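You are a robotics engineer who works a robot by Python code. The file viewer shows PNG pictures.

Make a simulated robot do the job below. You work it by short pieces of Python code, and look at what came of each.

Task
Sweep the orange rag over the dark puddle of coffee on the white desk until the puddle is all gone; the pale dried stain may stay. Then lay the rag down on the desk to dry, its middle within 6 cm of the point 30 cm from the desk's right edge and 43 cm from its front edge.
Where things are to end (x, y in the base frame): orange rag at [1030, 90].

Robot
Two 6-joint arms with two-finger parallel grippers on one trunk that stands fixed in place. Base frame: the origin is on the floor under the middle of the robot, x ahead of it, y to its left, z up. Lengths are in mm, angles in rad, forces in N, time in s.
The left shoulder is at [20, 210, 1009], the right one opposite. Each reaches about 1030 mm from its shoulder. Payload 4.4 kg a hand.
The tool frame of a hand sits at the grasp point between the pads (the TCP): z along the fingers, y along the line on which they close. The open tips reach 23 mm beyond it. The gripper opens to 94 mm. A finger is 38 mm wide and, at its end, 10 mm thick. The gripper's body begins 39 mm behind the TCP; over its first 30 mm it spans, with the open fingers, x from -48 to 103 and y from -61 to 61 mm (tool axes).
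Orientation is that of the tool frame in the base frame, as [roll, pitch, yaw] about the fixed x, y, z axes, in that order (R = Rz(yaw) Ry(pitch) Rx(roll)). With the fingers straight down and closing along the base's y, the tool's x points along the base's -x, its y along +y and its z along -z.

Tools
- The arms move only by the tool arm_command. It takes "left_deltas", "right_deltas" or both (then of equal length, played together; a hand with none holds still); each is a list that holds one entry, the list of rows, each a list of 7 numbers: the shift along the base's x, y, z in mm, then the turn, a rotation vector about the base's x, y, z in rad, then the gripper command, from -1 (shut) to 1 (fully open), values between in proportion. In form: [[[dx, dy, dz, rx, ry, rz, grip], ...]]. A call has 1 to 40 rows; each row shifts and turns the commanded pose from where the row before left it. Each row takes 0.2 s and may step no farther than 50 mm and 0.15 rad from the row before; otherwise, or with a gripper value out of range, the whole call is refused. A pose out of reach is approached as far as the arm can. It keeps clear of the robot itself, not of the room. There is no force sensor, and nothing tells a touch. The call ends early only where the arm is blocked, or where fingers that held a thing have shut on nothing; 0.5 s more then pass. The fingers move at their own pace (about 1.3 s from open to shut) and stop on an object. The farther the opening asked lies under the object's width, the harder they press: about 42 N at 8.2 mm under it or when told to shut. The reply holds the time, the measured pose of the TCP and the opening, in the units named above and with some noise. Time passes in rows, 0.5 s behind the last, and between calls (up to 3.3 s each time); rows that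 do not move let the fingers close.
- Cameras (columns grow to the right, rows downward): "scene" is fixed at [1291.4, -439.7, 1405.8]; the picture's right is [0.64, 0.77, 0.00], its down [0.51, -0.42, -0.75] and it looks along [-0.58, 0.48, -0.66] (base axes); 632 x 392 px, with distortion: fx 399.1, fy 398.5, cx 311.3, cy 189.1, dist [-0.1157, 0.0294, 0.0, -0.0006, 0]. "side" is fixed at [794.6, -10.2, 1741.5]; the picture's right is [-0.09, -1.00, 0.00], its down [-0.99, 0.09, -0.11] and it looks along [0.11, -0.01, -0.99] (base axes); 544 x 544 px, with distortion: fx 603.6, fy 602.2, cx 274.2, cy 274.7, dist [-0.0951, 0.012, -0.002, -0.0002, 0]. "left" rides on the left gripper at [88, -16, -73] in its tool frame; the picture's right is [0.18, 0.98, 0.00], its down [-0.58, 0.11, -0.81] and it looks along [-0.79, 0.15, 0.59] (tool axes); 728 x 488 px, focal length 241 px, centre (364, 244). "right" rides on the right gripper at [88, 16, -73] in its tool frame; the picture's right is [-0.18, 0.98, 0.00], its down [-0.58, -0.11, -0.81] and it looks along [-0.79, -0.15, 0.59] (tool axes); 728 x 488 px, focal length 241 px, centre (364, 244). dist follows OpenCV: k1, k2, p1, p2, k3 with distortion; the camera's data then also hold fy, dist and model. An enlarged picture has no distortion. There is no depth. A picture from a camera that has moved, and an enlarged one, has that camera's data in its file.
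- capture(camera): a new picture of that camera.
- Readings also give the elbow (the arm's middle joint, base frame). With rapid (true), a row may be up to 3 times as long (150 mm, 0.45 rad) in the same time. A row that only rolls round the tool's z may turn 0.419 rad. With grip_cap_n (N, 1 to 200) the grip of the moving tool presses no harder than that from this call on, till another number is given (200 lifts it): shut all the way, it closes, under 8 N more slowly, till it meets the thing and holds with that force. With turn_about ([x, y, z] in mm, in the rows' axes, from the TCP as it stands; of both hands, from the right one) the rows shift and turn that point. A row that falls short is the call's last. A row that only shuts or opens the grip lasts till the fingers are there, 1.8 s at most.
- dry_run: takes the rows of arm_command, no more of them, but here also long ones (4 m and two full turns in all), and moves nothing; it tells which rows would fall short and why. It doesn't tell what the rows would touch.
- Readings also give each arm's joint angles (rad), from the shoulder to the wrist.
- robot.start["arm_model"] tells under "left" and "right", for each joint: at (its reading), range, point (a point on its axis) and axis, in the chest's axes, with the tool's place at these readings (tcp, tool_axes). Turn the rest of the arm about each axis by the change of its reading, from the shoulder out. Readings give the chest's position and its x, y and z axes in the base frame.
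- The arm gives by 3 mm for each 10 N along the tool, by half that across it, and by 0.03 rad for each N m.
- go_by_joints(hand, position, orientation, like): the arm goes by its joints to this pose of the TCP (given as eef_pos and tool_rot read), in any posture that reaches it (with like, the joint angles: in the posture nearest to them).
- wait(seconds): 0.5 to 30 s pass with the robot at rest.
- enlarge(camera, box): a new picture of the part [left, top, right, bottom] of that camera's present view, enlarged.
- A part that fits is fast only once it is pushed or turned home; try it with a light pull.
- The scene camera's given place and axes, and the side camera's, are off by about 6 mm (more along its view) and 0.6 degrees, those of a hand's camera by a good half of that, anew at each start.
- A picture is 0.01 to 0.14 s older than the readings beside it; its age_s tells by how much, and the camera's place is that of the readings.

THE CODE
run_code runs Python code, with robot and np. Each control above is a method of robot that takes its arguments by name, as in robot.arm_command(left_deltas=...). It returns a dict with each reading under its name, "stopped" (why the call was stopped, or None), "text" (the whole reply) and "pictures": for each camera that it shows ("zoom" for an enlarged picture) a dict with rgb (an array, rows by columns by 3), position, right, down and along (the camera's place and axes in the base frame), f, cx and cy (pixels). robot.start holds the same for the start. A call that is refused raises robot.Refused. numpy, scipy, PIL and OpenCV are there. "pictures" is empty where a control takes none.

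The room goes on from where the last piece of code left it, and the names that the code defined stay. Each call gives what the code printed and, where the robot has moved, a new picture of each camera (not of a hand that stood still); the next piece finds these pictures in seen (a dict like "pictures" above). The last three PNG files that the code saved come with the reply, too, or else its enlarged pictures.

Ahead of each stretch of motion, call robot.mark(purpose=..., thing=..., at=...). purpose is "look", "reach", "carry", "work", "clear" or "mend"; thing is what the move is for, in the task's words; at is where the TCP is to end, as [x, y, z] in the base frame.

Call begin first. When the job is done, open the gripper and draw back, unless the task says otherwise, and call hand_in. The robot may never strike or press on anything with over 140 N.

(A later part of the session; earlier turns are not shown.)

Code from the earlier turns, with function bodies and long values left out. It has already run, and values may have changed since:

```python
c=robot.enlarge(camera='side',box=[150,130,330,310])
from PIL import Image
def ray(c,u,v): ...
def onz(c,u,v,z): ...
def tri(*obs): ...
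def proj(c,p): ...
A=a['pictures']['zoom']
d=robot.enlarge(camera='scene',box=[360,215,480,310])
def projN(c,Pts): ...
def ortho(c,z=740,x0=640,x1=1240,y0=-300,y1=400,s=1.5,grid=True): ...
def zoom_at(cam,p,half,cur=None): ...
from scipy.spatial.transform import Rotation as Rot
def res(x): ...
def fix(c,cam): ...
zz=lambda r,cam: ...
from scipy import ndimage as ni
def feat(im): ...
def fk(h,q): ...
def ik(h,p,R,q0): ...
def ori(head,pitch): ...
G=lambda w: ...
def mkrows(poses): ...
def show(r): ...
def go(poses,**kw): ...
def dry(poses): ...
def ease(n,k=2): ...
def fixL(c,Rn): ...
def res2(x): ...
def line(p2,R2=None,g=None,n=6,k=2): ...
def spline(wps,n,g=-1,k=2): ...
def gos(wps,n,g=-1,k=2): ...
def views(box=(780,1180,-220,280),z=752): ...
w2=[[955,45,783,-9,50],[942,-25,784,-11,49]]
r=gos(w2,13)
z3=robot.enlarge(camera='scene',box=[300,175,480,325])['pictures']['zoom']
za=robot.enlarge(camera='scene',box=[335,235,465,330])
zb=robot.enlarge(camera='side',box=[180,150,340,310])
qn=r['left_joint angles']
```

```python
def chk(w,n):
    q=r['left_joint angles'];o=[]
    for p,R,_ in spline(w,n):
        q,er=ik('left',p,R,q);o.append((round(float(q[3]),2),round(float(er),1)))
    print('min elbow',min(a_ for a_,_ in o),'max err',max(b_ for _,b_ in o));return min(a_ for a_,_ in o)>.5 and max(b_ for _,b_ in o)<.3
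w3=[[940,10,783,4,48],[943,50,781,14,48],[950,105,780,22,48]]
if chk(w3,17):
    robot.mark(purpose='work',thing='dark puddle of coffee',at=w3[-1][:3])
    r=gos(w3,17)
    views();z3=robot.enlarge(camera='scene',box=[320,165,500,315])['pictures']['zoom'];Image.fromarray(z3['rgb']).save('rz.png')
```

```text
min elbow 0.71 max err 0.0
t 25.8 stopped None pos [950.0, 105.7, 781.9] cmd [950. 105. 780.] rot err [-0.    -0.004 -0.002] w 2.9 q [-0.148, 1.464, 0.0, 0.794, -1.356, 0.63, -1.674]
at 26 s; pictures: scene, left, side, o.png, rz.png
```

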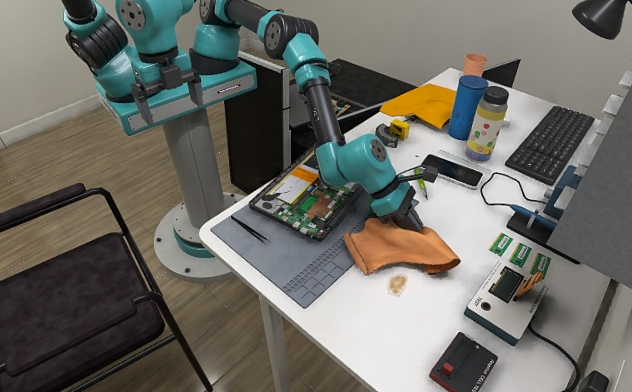

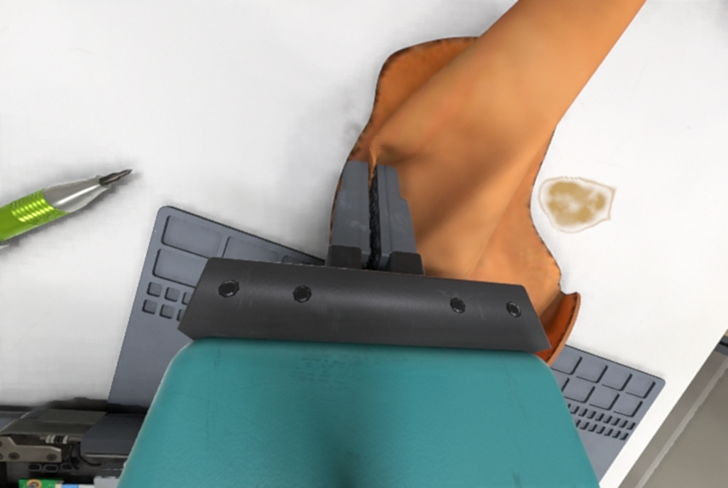

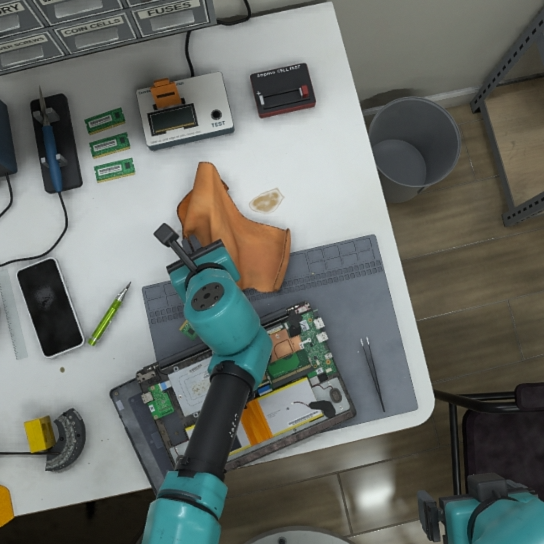

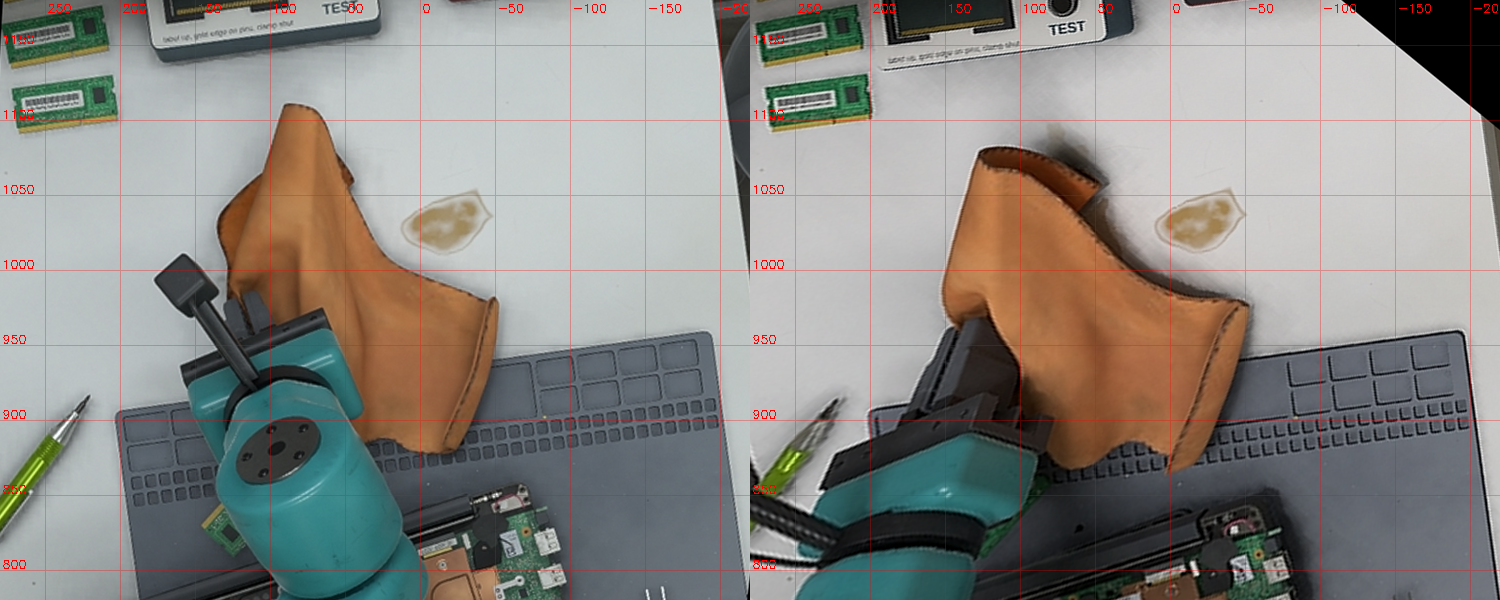

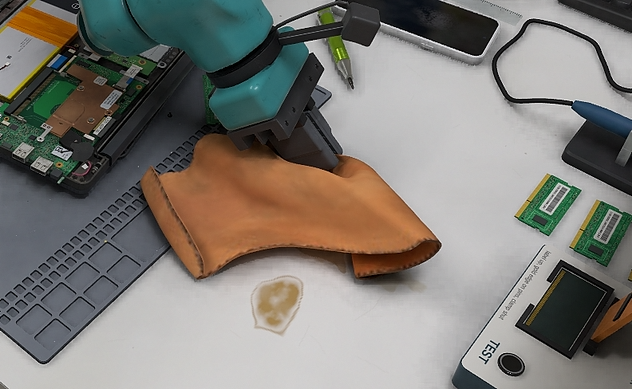

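```python
w4=[[944,50,782,13,48],[940,10,784,3,48],[938,-30,785,-6,48]]
if chk(w4,17):
    robot.mark(purpose='work',thing='dark puddle of coffee',at=w4[-1][:3])
    r=gos(w4,17)
    views();z3=robot.enlarge(camera='scene',box=[300,175,480,325])['pictures']['zoom'];Image.fromarray(z3['rgb']).save('rz.png')
```

```text
min elbow 0.77 max err 0.0
t 29.8 stopped None pos [938.0, -29.1, 785.8] cmd [938. -30. 785.] rot err [-0.     0.     0.001] w 2.9 q [-0.26, 1.491, 0.0, 0.784, -1.138, 0.401, -2.147]
at 30 s; pictures: scene, left, side, o.png, rz.png
```

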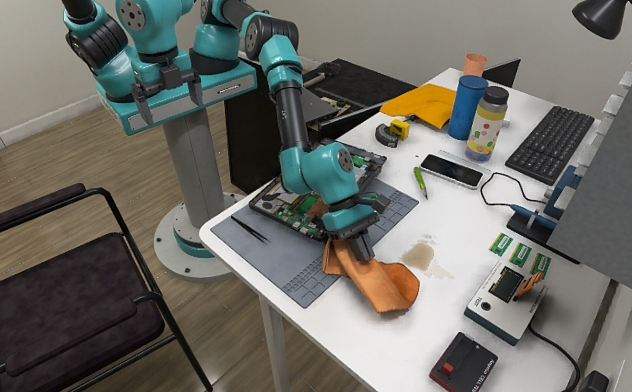

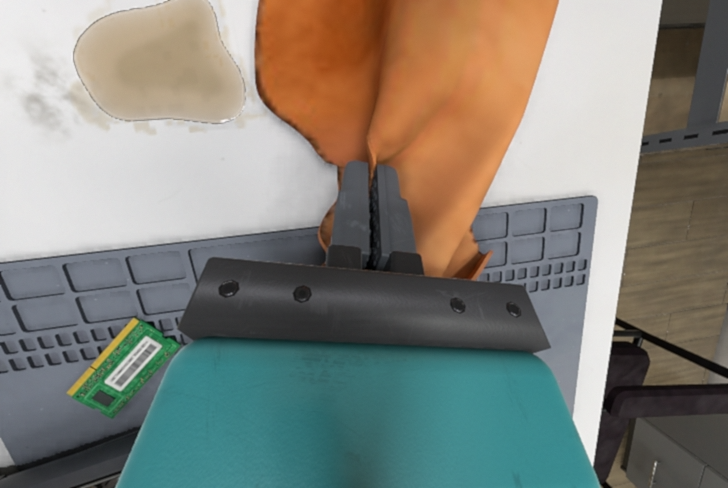

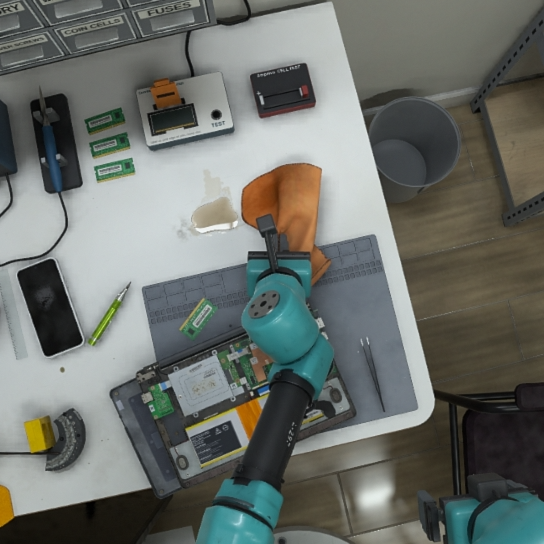

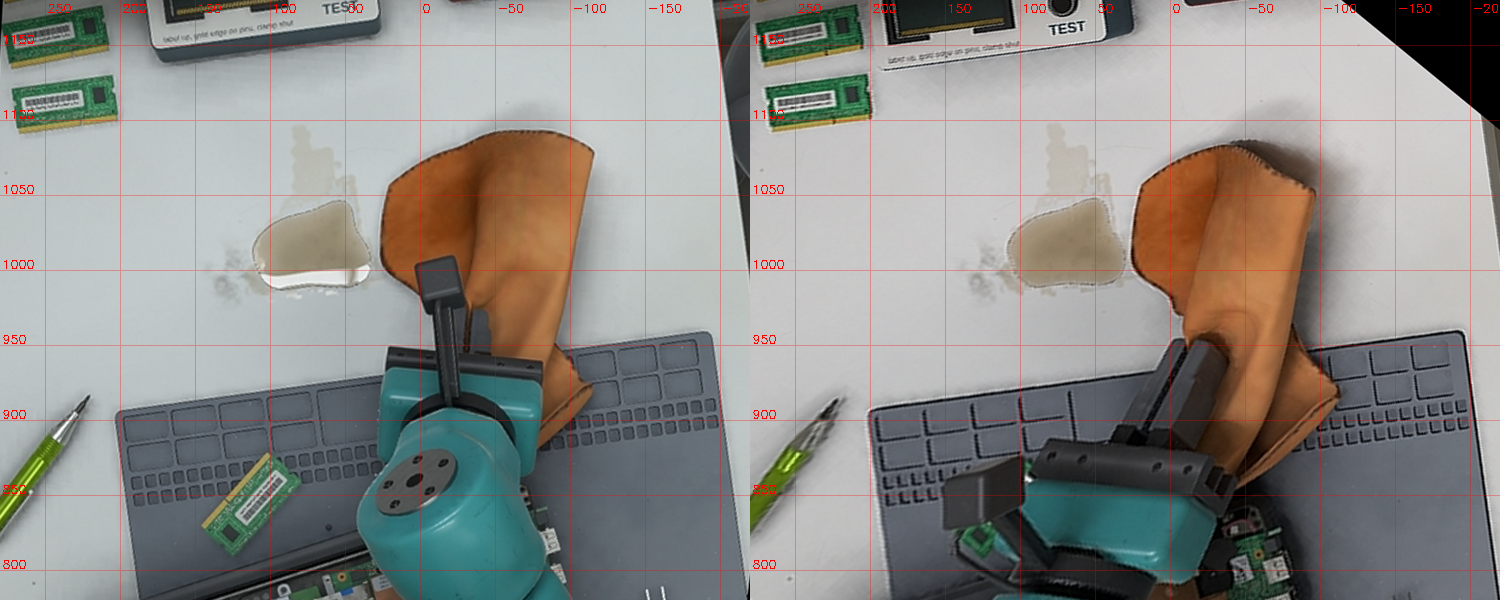

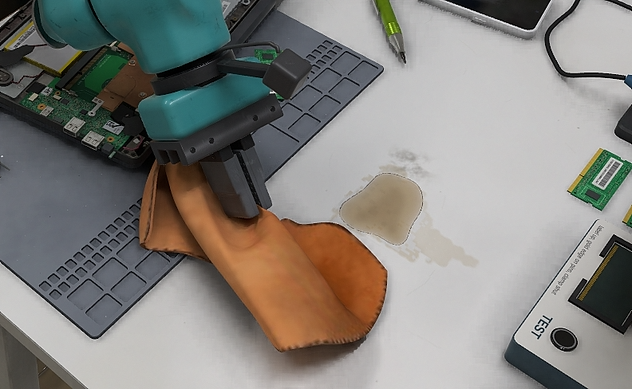

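```python
pb=(960,1120,10,160)
def absorb(c,cam):
    im=ortho(fix(c,cam),748,*pb,3,False).astype('f4')+1
    lin=(im/255)**2.2
    a_=ni.gaussian_filter(np.log(lin[...,0]/lin[...,2]),1.5)
    a_-=np.median(a_[20:60,20:100])
    return im.astype('u1'),a_
za2=robot.enlarge(camera='scene',box=[335,225,465,320]);zb2=robot.enlarge(camera='side',box=[180,150,340,310])
rows=[]
for L,cam in (([d,za,za2],'scene'),([c,zb,zb2],'side')):
    rr=[]
    for x in L:
        im,a_=absorb(x['pictures']['zoom'],cam);rr.append(im)
        aa=a_[:,:int((160-30)*3)]
        print(cam,'sum',(aa*(aa>.06)).sum()/9,'centre',a_[315,255],im[315,255],'smear',a_[150,255],im[150,255],'bg',im[40,60])
    rows.append(np.hstack(rr))
Image.fromarray(np.vstack(rows)).save('ab.png')
Image.fromarray(np.hstack([ortho(fix(A,'side'),752,860,1060,-260,-60,2.5,False),ortho(fix(zb['pictures']['zoom'],'side'),752,920,1120,-140,60,2.5,False),ortho(fix(zb2['pictures']['zoom'],'side'),752,920,1120,-140,60,2.5,False)])).save('wet.png')
```

```text
scene sum 5913.4697 centre 3.005549 [105  66  26] smear -0.003345888 [208 207 207] bg [202 200 200]
scene sum 2730.813 centre 1.0008986 [126 107  79] smear 0.22692761 [189 181 170] bg [198 196 196]
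scene sum 2477.9353 centre 0.82455796 [143 123  98] smear 0.15496884 [192 186 177] bg [200 199 199]
side sum 3457.288 centre 1.8201491 [115  84  52] smear -0.00045092404 [199 206 206] bg [191 198 198]
side sum 1617.6467 centre 0.7258732 [132 120  95] smear 0.1432067 [182 183 170] bg [1 1 1]
side sum 1367.1636 centre 0.5678605 [147 137 113] smear 0.076096356 [186 188 179] bg [1 1 1]
at 30 s; pictures: ab.png, wet.png
```

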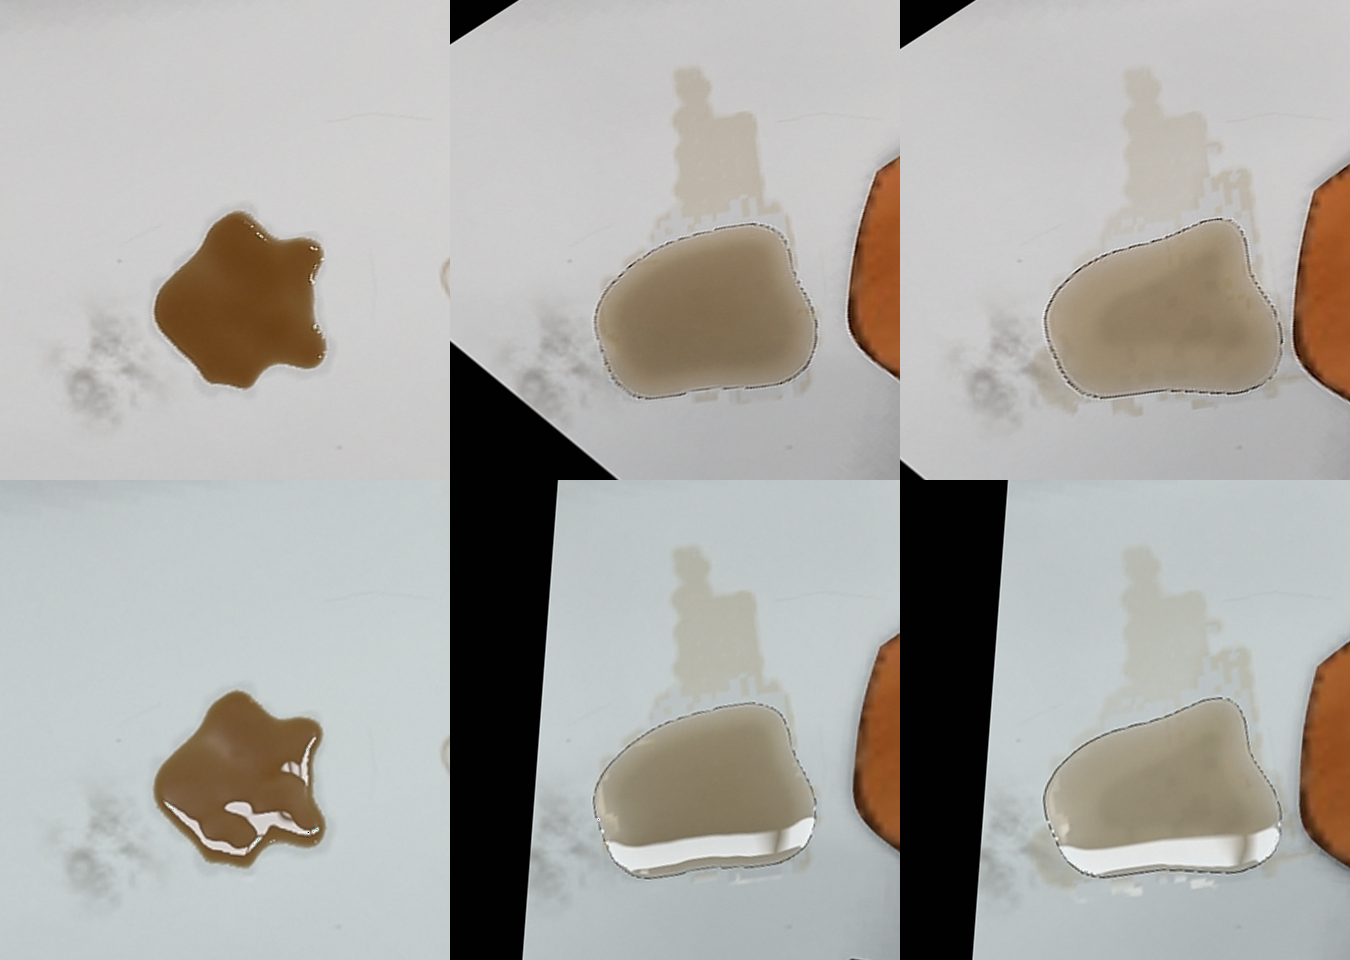

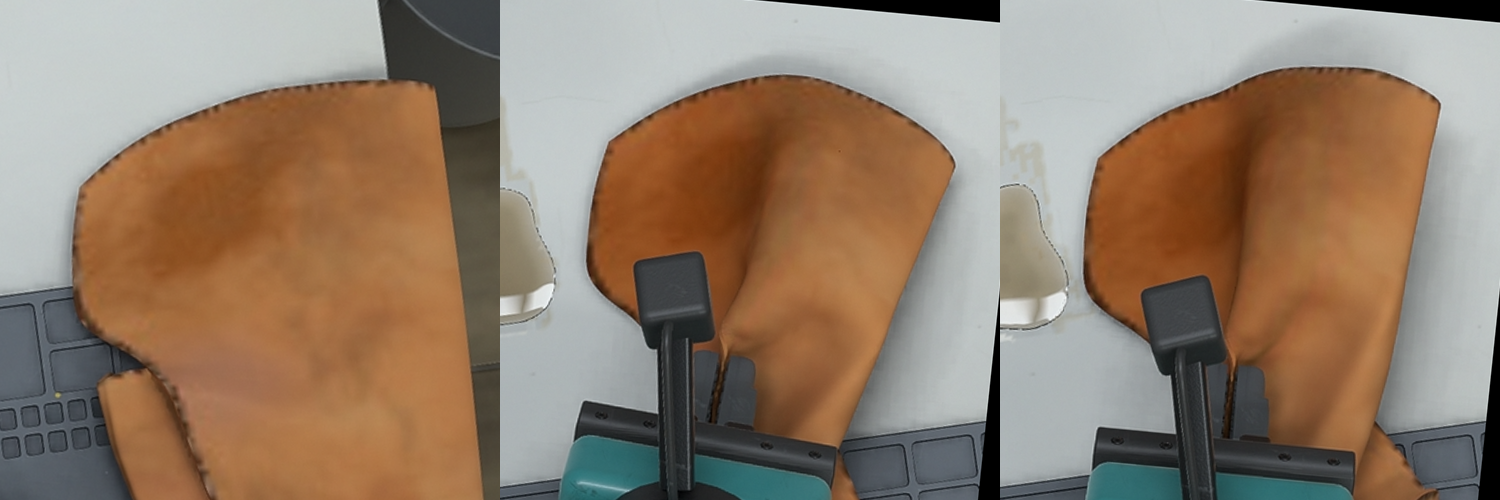

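```python
rw=robot.wait(seconds=6);show(rw)
za3=robot.enlarge(camera='scene',box=[335,225,465,320]);zb3=robot.enlarge(camera='side',box=[180,150,340,310])
rows=[]
for L,cam in (([za2,za3],'scene'),([zb2,zb3],'side')):
    rr=[]
    for x in L:
        im,a_=absorb(x['pictures']['zoom'],cam);rr.append(x['pictures']['zoom']['rgb'])
        aa=a_[:,:int((160-30)*3)]
        print(cam,'sum',(aa*(aa>.06)).sum()/9,'centre',a_[315,255],im[315,255],'smear',a_[150,255],im[150,255],'bg',im[40,60])
    Image.fromarray(np.hstack(rr)).save(cam+'_cmp.png')
```

```text
t 35.8 stopped None pos [938.1, -28.7, 785.8] cmd [938. -30. 785.] rot err [-0.     0.     0.003] w 2.9 q [-0.258, 1.491, 0.0, 0.785, -1.138, 0.401, -2.145]
scene sum 2477.9353 centre 0.82455796 [143 123  98] smear 0.15496884 [192 186 177] bg [200 199 199]
scene sum 2335.9946 centre 0.8323759 [146 127  99] smear 0.08917655 [196 192 187] bg [199 199 199]
side sum 1367.1636 centre 0.5678605 [147 137 113] smear 0.076096356 [186 188 179] bg [1 1 1]
side sum 1288.4806 centre 0.5753722 [147 138 113] smear 0.001390958 [189 193 189] bg [1 1 1]
at 36 s; pictures: scene, side, scene_cmp.png, side_cmp.png
```

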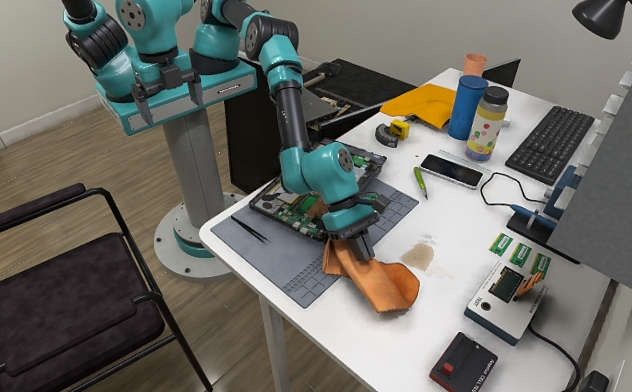

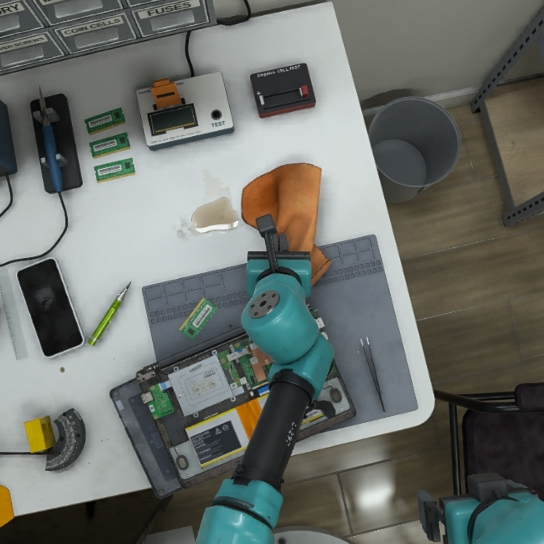

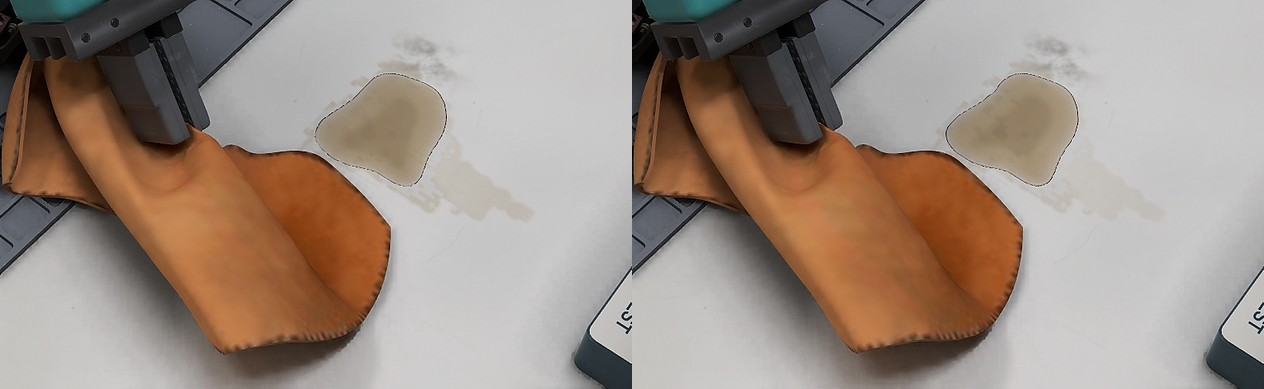

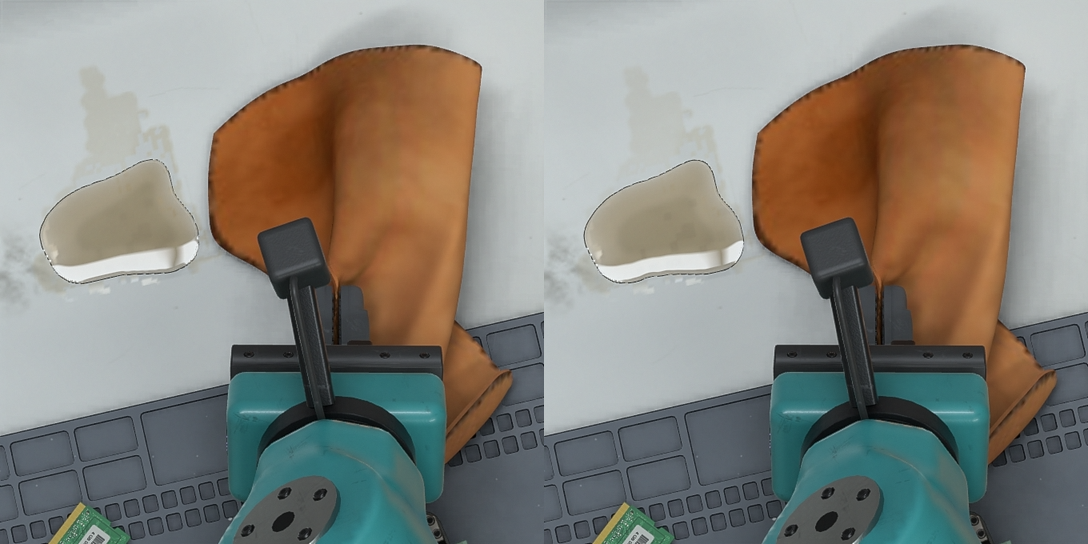

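```python
Rn=Rot.from_euler('xyz',rw['left_tool_rot']).as_matrix()
V=[fix(robot.enlarge(camera='side',box=[230,155,330,255])['pictures']['zoom'],'side'),fix(robot.enlarge(camera='scene',box=[325,245,440,325])['pictures']['zoom'],'scene'),fixL(robot.capture(camera='left')['pictures']['left'],Rn)]
bx=(950,1100,-110,60)
ims=[ortho(c_,748,*bx,3,True) for c_ in V]
Image.fromarray(np.hstack(ims)).save('h1.png')
def hmap(V,bx,zs=np.arange(744,800,1.),sig=6,step=10,th=.5):
    sc=[]
    for z in zs:
        F=[feat(ortho(c_,z,*bx,1,False)) for c_ in V];s=0;n=0
        for i_ in range(len(V)):
            for j_ in range(i_):
                G_=lambda q:ni.gaussian_filter(q,sig)
                s=s+G_(F[i_][0]*F[j_][0])/np.sqrt(G_(F[i_][0]**2)*G_(F[j_][0]**2)+1e-10);n+=1
        sc.append(s/n*F[0][1])
    sc=np.array(sc);Hh=zs[sc.argmax(0)];Q=sc.max(0)
    print('    ',' '.join('%4d'%(bx[3]-j_) for j_ in range(0,bx[3]-bx[2],step)))
    for i_ in range(0,bx[1]-bx[0],step):
        print('%4d'%(bx[1]-i_),' '.join('%4d'%(Hh[i_,j_]-747) if Q[i_,j_]>th else '   .' for j_ in range(0,bx[3]-bx[2],step)))
hmap(V[:2],bx)
G=lambda w:float(np.clip(w/94*2-1,-1,1))
def mask(c_,z,bx,s):
    im=ortho(c_,z,*bx,s,False).astype('f4');return ((im[...,0]>1.35*im[...,1])|(im.max(-1)<90))
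o=[]
for z in (747,750,753):
    o.append(np.stack([mask(c_,z,(950,1100,-70,50),4) for c_ in V],-1).astype('u1')*255)
Image.fromarray(np.hstack(o)).save('h2.png')
```

```text
60   50   40   30   20   10    0  -10  -20  -30  -40  -50  -60  -70  -80  -90 -100
1100    .    .    .    .    .    .    .    .    .    .    .    .    .    .    .    .    .
1090    .    .    .    .    .    .    .    .    .    .    .    .    .    .    .    .    .
1080    .    .    .    .    .    .    .    .    .    9   27   27    .    .    .    .    .
1070    .    .    .    .    .    .    3    5    6   12   25   28   28    .   44   44   45
1060    .    .    .    .    .    5    4    4    5   38   24   27   39    .   45   47   48
1050    .    .    .    .    3    3    3    3   28   28   26   27   39   45   47   48   48
1040    .    .    .    .    3    3    3    2    .   30   29   29   35   48   49   49   49
1030    .    .    .    .    4    3    3    2    .   30   30   30   32   51   51   51    .
1020    .    .    .    .    4    4    4    5    .    .   35   34   50   52   52   52    .
1010    .    .    .    .    5    5    4    5    .   37   37   38   51   52   52   51    .
1000    .    .    .    .    .    6    .    .    .   38   38   45   49   49   49   50    .
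 990    .    .    .    .    .    .    .    .    .   39   40   42   44   44   46   48    .
 980    .    .    .    .    .    .    .    .    .    .   30   30   -3    2   45   46    .
 970    .    .    .    .    .    .    .    .    .    .    .    .    .   -3   44    .    .
 960    .    .    .    .    .    .    .    .    .    .    .   21    .   42   44    .    .
at 36 s; pictures: h1.png, h2.png
```

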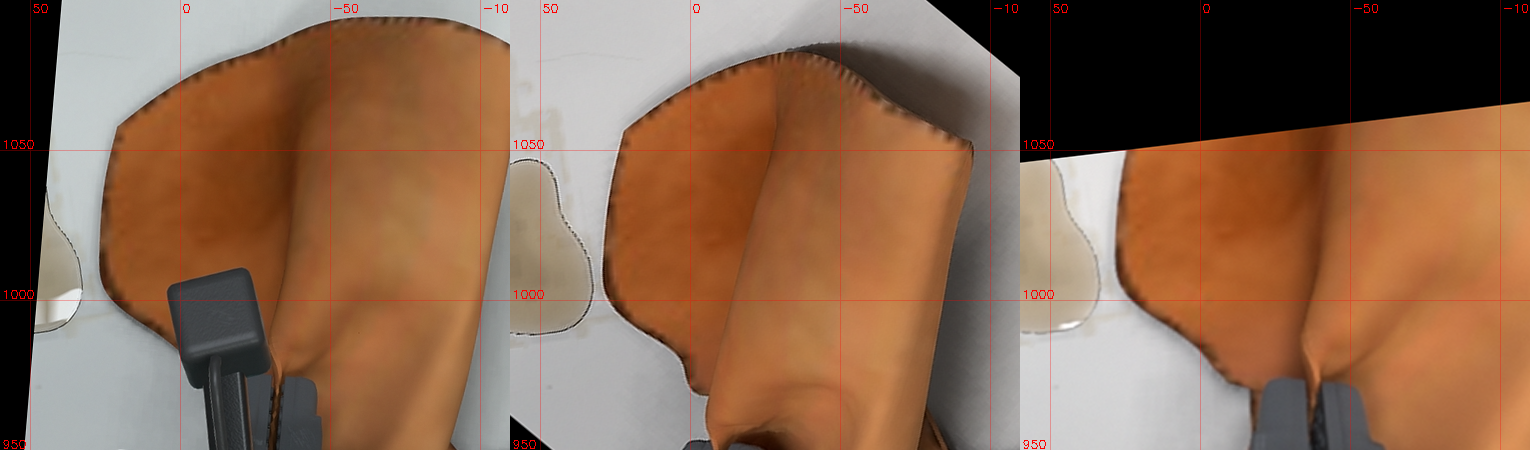

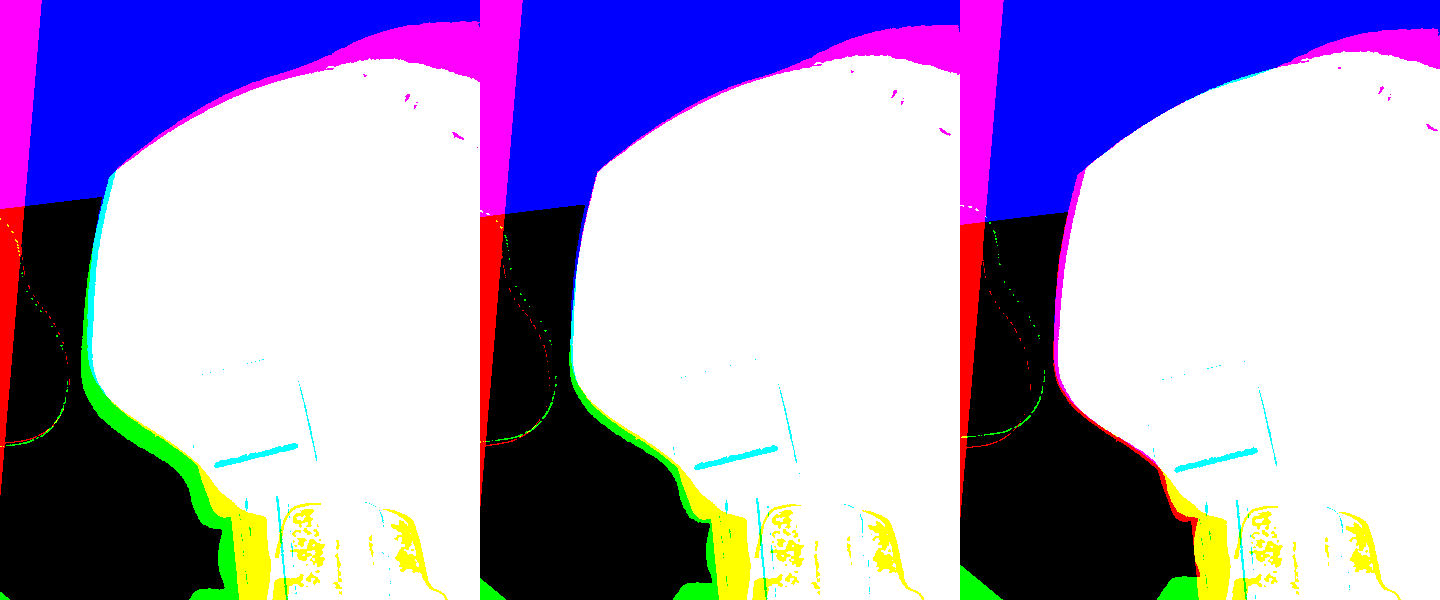

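```python
w5=[[940,-22,808,-3,41],[948,25,818,10,39],[955,80,812,22,42]]
w6=[[945,62,790,22,50],[930,35,785,22,51],[922,-10,785,21,50],[915,-60,785,18,48]]
if chk(w5,12):
    robot.mark(purpose='work',thing='dark puddle of coffee',at=w5[-1][:3])
    r=gos(w5,12)
    views();z3=robot.enlarge(camera='scene',box=[310,165,490,315])['pictures']['zoom'];Image.fromarray(z3['rgb']).save('rz.png');chk(w6,20)
```

```text
min elbow 0.82 max err 0.0
t 38.6 stopped None pos [956.1, 80.2, 811.4] cmd [955.  80. 812.] rot err [ 0.004 -0.001  0.   ] w 2.9 q [-0.176, 1.452, 0.0, 0.813, -1.522, 0.654, -1.522]
min elbow 0.67 max err 0.0
at 39 s; pictures: scene, left, side, o.png, rz.png
```

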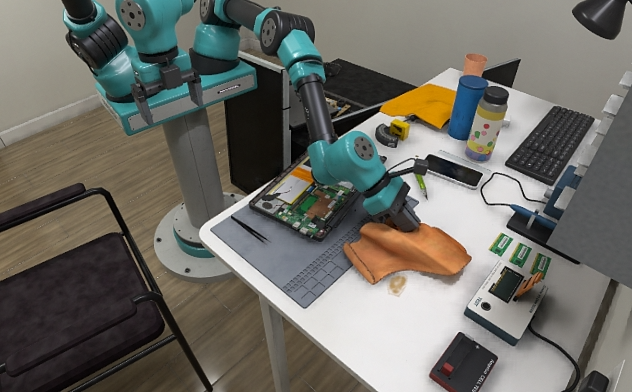

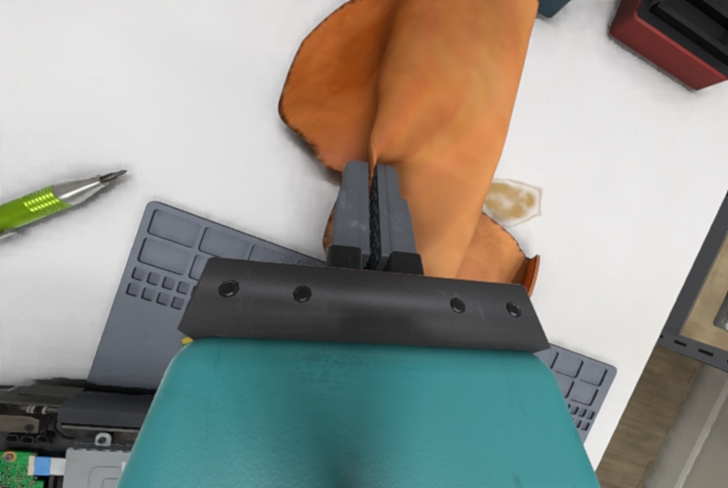

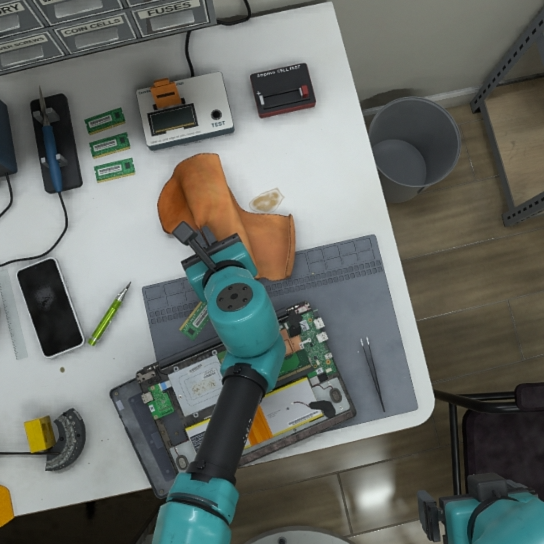

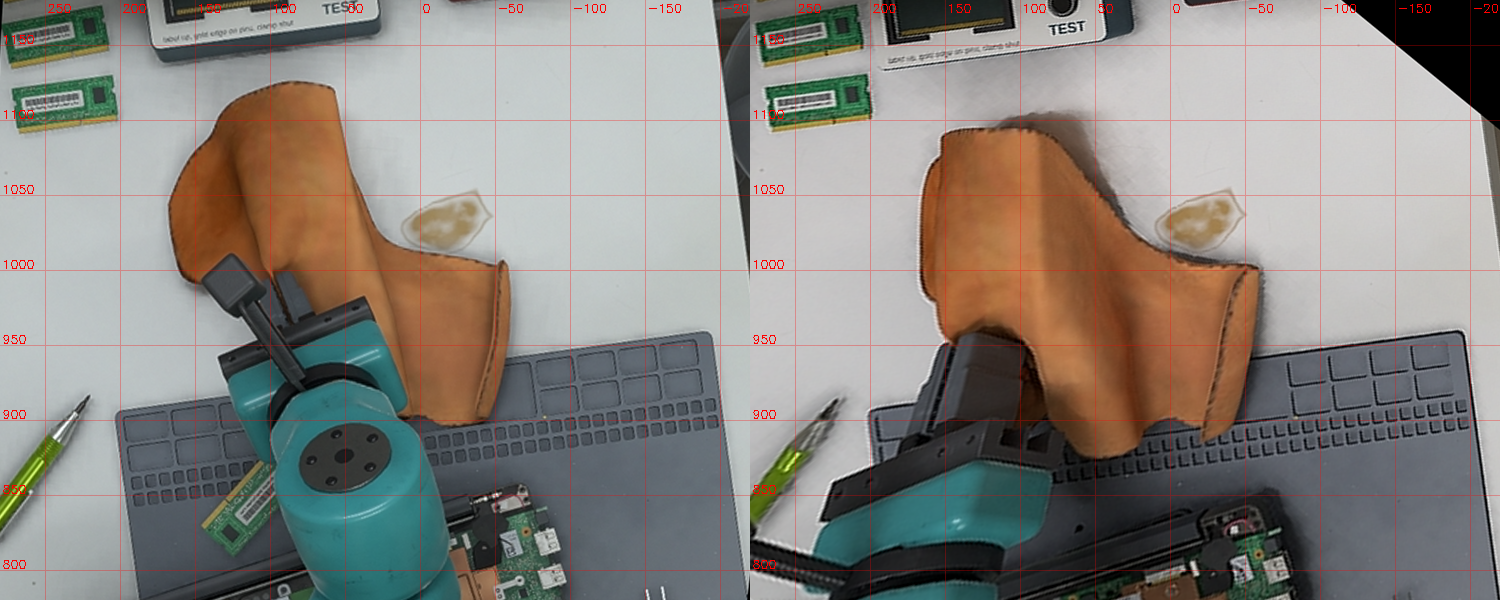

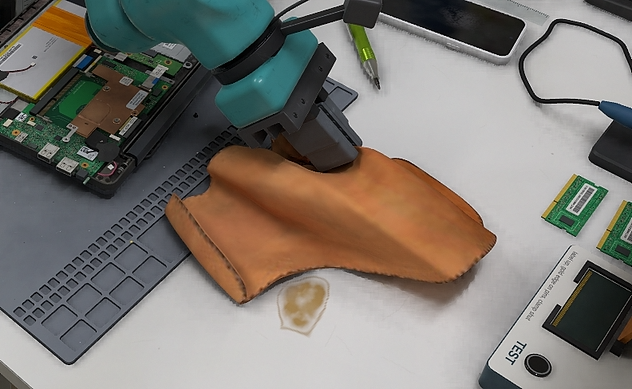

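```python
w6=[[941,68,790,22,49],[928,45,785,22,51],[921,-10,785,21,50],[915,-60,785,18,48]]
def meas():
    x=robot.enlarge(camera='scene',box=[335,215,480,320]);y=robot.enlarge(camera='side',box=[150,130,330,310]);rr=[]
    for z_,cam in ((x,'scene'),(y,'side')):
        im,a_=absorb(z_['pictures']['zoom'],cam);rr.append(ortho(fix(z_['pictures']['zoom'],cam),748,950,1120,-20,170,3));aa=a_[:,:int((160-30)*3)];print(cam,'sum',(aa*(aa>.06)).sum()/9,'centre',a_[315,255])
    Image.fromarray(np.hstack(rr)).save('ab.png')
if chk(w6,22):
    robot.mark(purpose='work',thing='dark puddle of coffee',at=w6[-1][:3])
    r=gos(w6,22)
    views();z3=robot.enlarge(camera='scene',box=[280,175,470,330])['pictures']['zoom'];Image.fromarray(z3['rgb']).save('rz.png');meas()
```

```text
min elbow 0.69 max err 0.0
t 43.5 stopped None pos [913.8, -59.4, 785.2] cmd [915. -60. 785.] rot err [0.    0.002 0.004] w 2.9 q [-0.342, 1.567, 0.0, 0.695, -1.272, 0.731, -1.665]
scene sum 4208.074 centre 1.0389848
side sum 3124.9944 centre 0.7994393
at 44 s; pictures: scene, left, side, o.png, rz.png, ab.png
```

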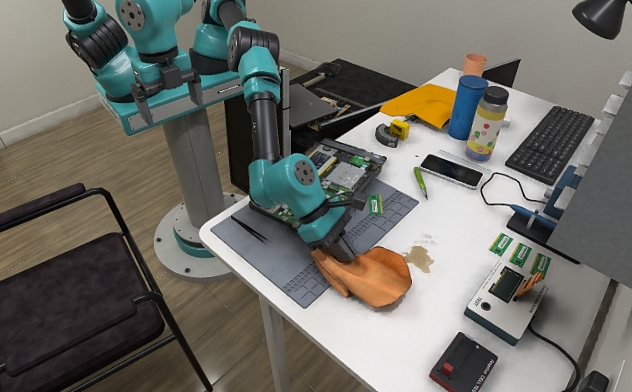

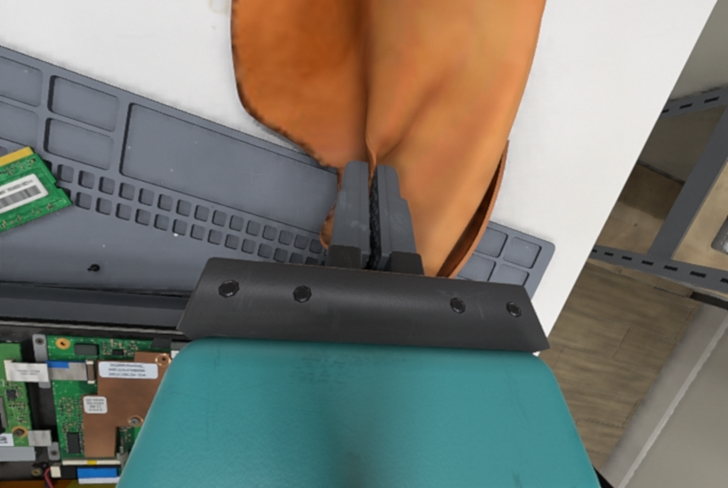

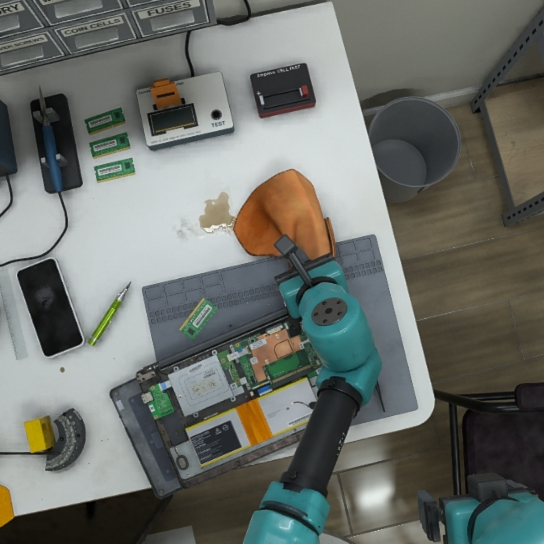

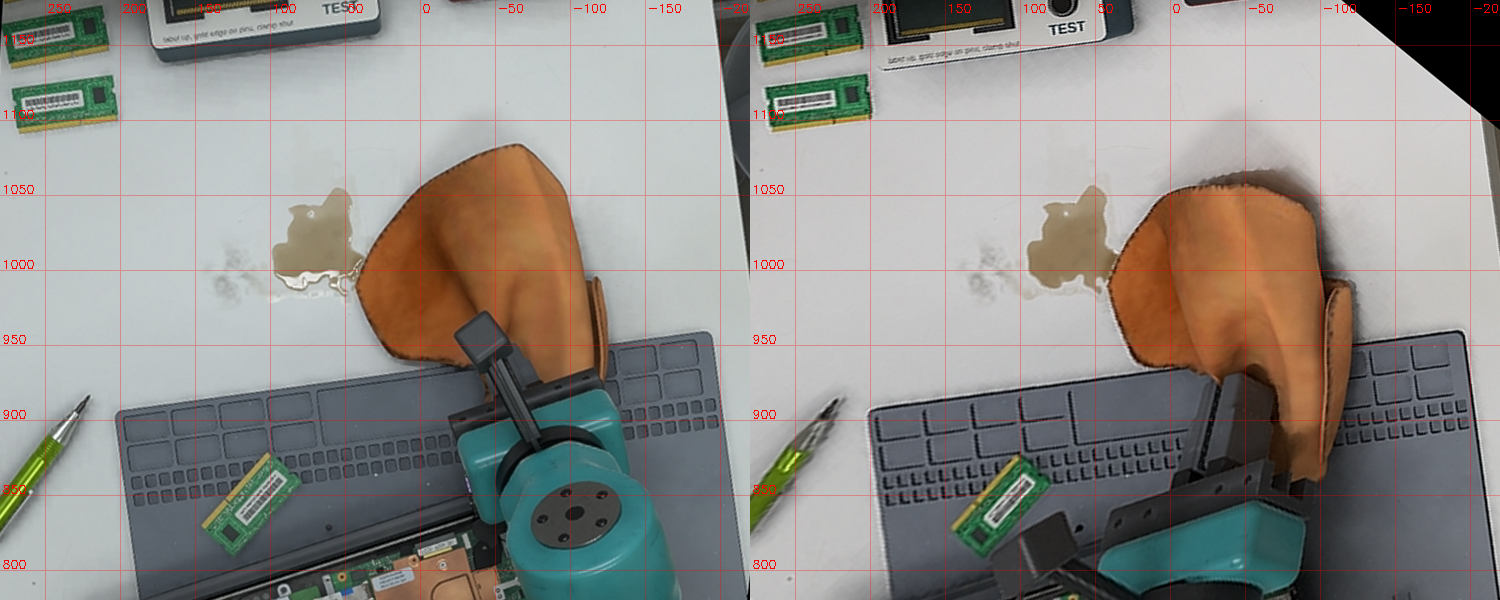

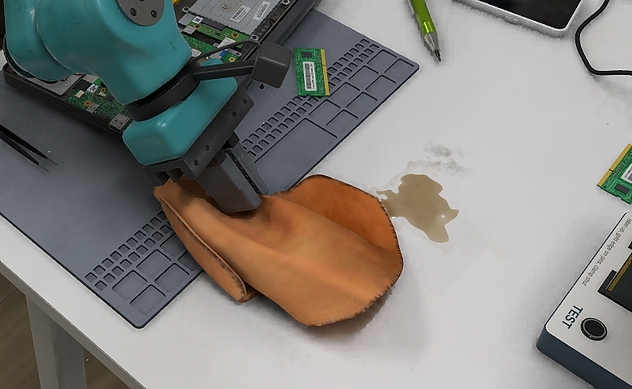

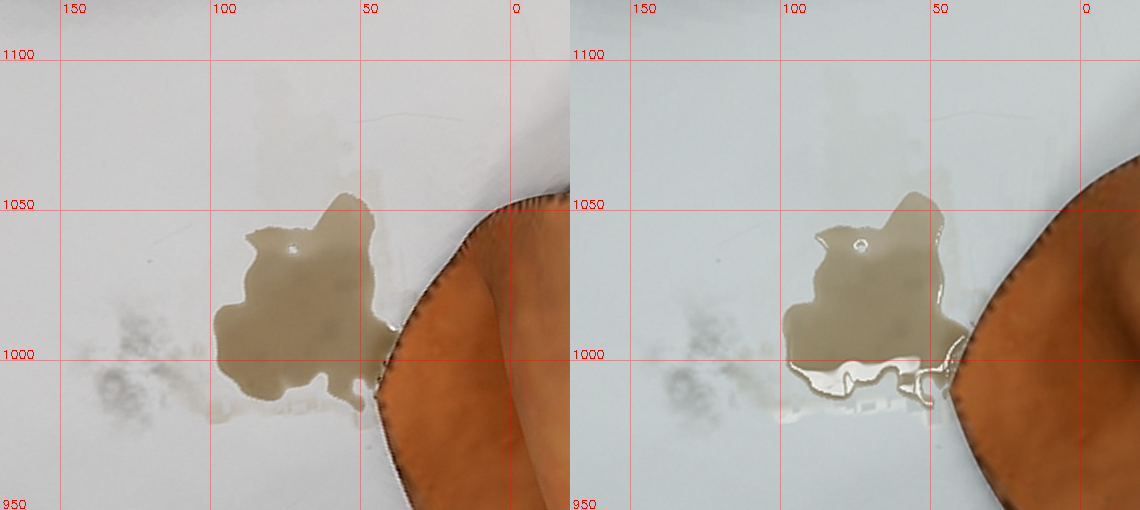

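```python
def amount(z_,cam):
    im,a_=absorb(z_['pictures']['zoom'],cam);f_=im.astype('f4')
    rag=ni.binary_dilation(ni.binary_opening(f_[...,0]>1.45*f_[...,1],iterations=3),iterations=10)
    return float((a_*(a_>.3)*~rag).sum()/9),float(((a_>.3)*~rag).sum()/9)
za4=robot.enlarge(camera='scene',box=[335,225,465,320]);zb4=robot.enlarge(camera='side',box=[180,150,340,310])
for x,y in ((za,zb),(za2,zb2),(za3,zb3),(za4,zb4)): print(amount(x,'scene'),amount(y,'side'))
Image.fromarray(np.hstack([x['pictures']['zoom']['rgb'] for x in (zb2,zb3,zb4)])).save('cmp.png')
zz1=robot.enlarge(camera='scene',box=[385,232,460,282]);Image.fromarray(zz1['pictures']['zoom']['rgb']).save('cl.png')
V=[fix(robot.enlarge(camera='side',box=[225,160,335,270])['pictures']['zoom'],'side'),fix(robot.enlarge(camera='scene',box=[310,235,430,320])['pictures']['zoom'],'scene')]
hmap(V,(930,1090,-120,50))
```

```text
(2409.5205078125, 3124.222222222222) (1371.7335205078125, 2351.6666666666665)
(2143.466552734375, 3321.0) (1174.085205078125, 2389.8888888888887)
(2103.5205078125, 3291.1111111111113) (1152.2984619140625, 2388.4444444444443)
(2376.257568359375, 2731.6666666666665) (1464.3582763671875, 2361.8888888888887)
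       50   40   30   20   10    0  -10  -20  -30  -40  -50  -60  -70  -80  -90 -100 -110
1090    .    .    .    .    .    .    .    .    .    .    .    .    .    .    .    .    .
1080    .    .    .    .    .    .    .    .    .    .    .    .    .    .    .    .    .
1070    .    .    .    .    .    .    .    .    .    .    .   45    .    .    .    .    .
1060    .    .    .    .    .    .    .    .    .   38   43   46   46    .    .    .    .
1050    .    .    .    .    .    .   22    .    .    .   44   47   46   45    .    .    .
1040    .    .    .    .    .    .   22   31   -3   -3   45   47   47   46    .    .    .
1030    .    .    .    4   11   15   19   24    .   42   45   47   48   47   47    .    .
1020    .    .    .    4   10   19   24   26   28    .   46   49   49   47   47   17    .
1010    .    .    3    3    3    .   27   28   29    .   47   49   49   47   47   18    .
1000    .    .    3    3    2    2   30   30   32   33   26   48   47   46   46    .    .
 990    .    3    3    3    2    3   31   33   35   36   44   44   43   43   44   26    .
 980    .    .    4    3    3    4    .    .   37   38   39   38   35   39   41   26   26
 970    .    .    5    5    4    3    3    5   38   39   39   31   30    .   38   29   29
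 960    .    .    .    8    8    8    .    .    .    .    .   29   28    .   34   30   29
 950    .    .    .   10   10   10   10    .    .    .    .   31    .    .   32   31   29
 940    .    .    .    .    .    .   11    9    .    .    .    .    .    .   31   31   31
at 44 s; pictures: cmp.png, cl.png
```

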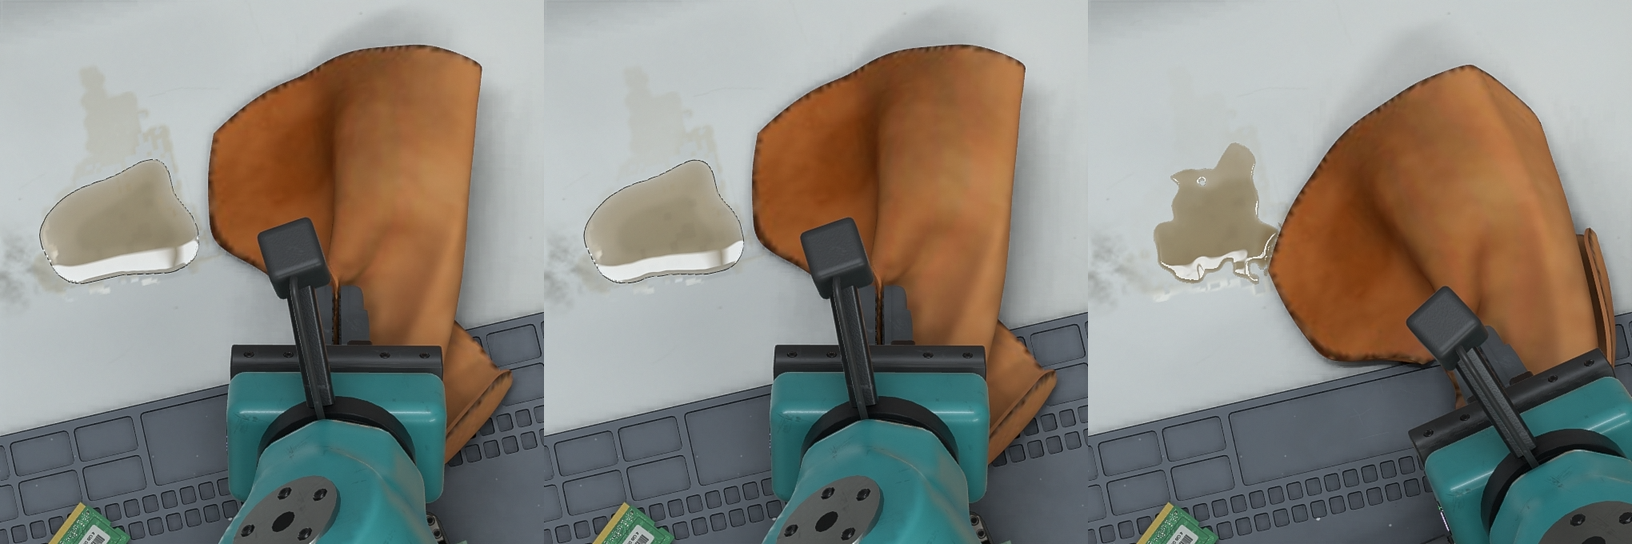

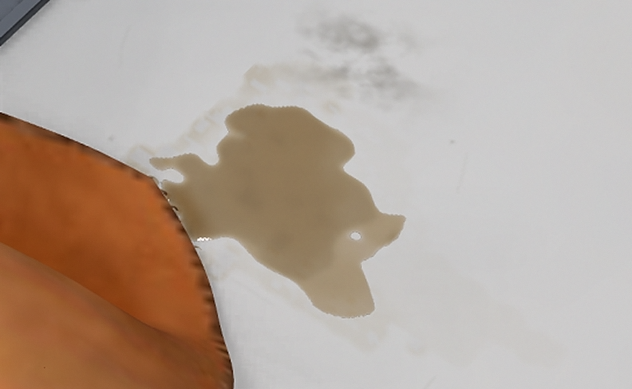

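```python
rw=robot.wait(seconds=8);show(rw)
za5=robot.enlarge(camera='scene',box=[335,225,465,320]);zb5=robot.enlarge(camera='side',box=[180,150,340,310])
print(amount(za5,'scene'),amount(zb5,'side'))
Image.fromarray(np.hstack([x['pictures']['zoom']['rgb'] for x in (zb4,zb5)])).save('cmp.png')
zz2=robot.enlarge(camera='scene',box=[385,232,460,282]);Image.fromarray(np.hstack([zz1['pictures']['zoom']['rgb'],zz2['pictures']['zoom']['rgb']])).save('cl.png')
i4,i5=[ni.gaussian_filter(x['pictures']['zoom']['rgb'].astype('f4'),(3,3,0)) for x in (zb4,zb5)]
ra=np.log(i5[...,1]/i4[...,1]);ra-=np.median(ra[:60]);Image.fromarray(np.clip(128+ra*1000,0,255).astype('u1')).save('df.png')
```

```text
t 51.8 stopped None pos [913.8, -59.4, 785.6] cmd [915. -60. 785.] rot err [-0.     0.002  0.003] w 2.9 q [-0.342, 1.566, 0.0, 0.698, -1.272, 0.731, -1.665]
(2344.0224609375, 2739.6666666666665) (1448.769287109375, 2348.8888888888887)
at 52 s; pictures: scene, side, cmp.png, cl.png, df.png
```

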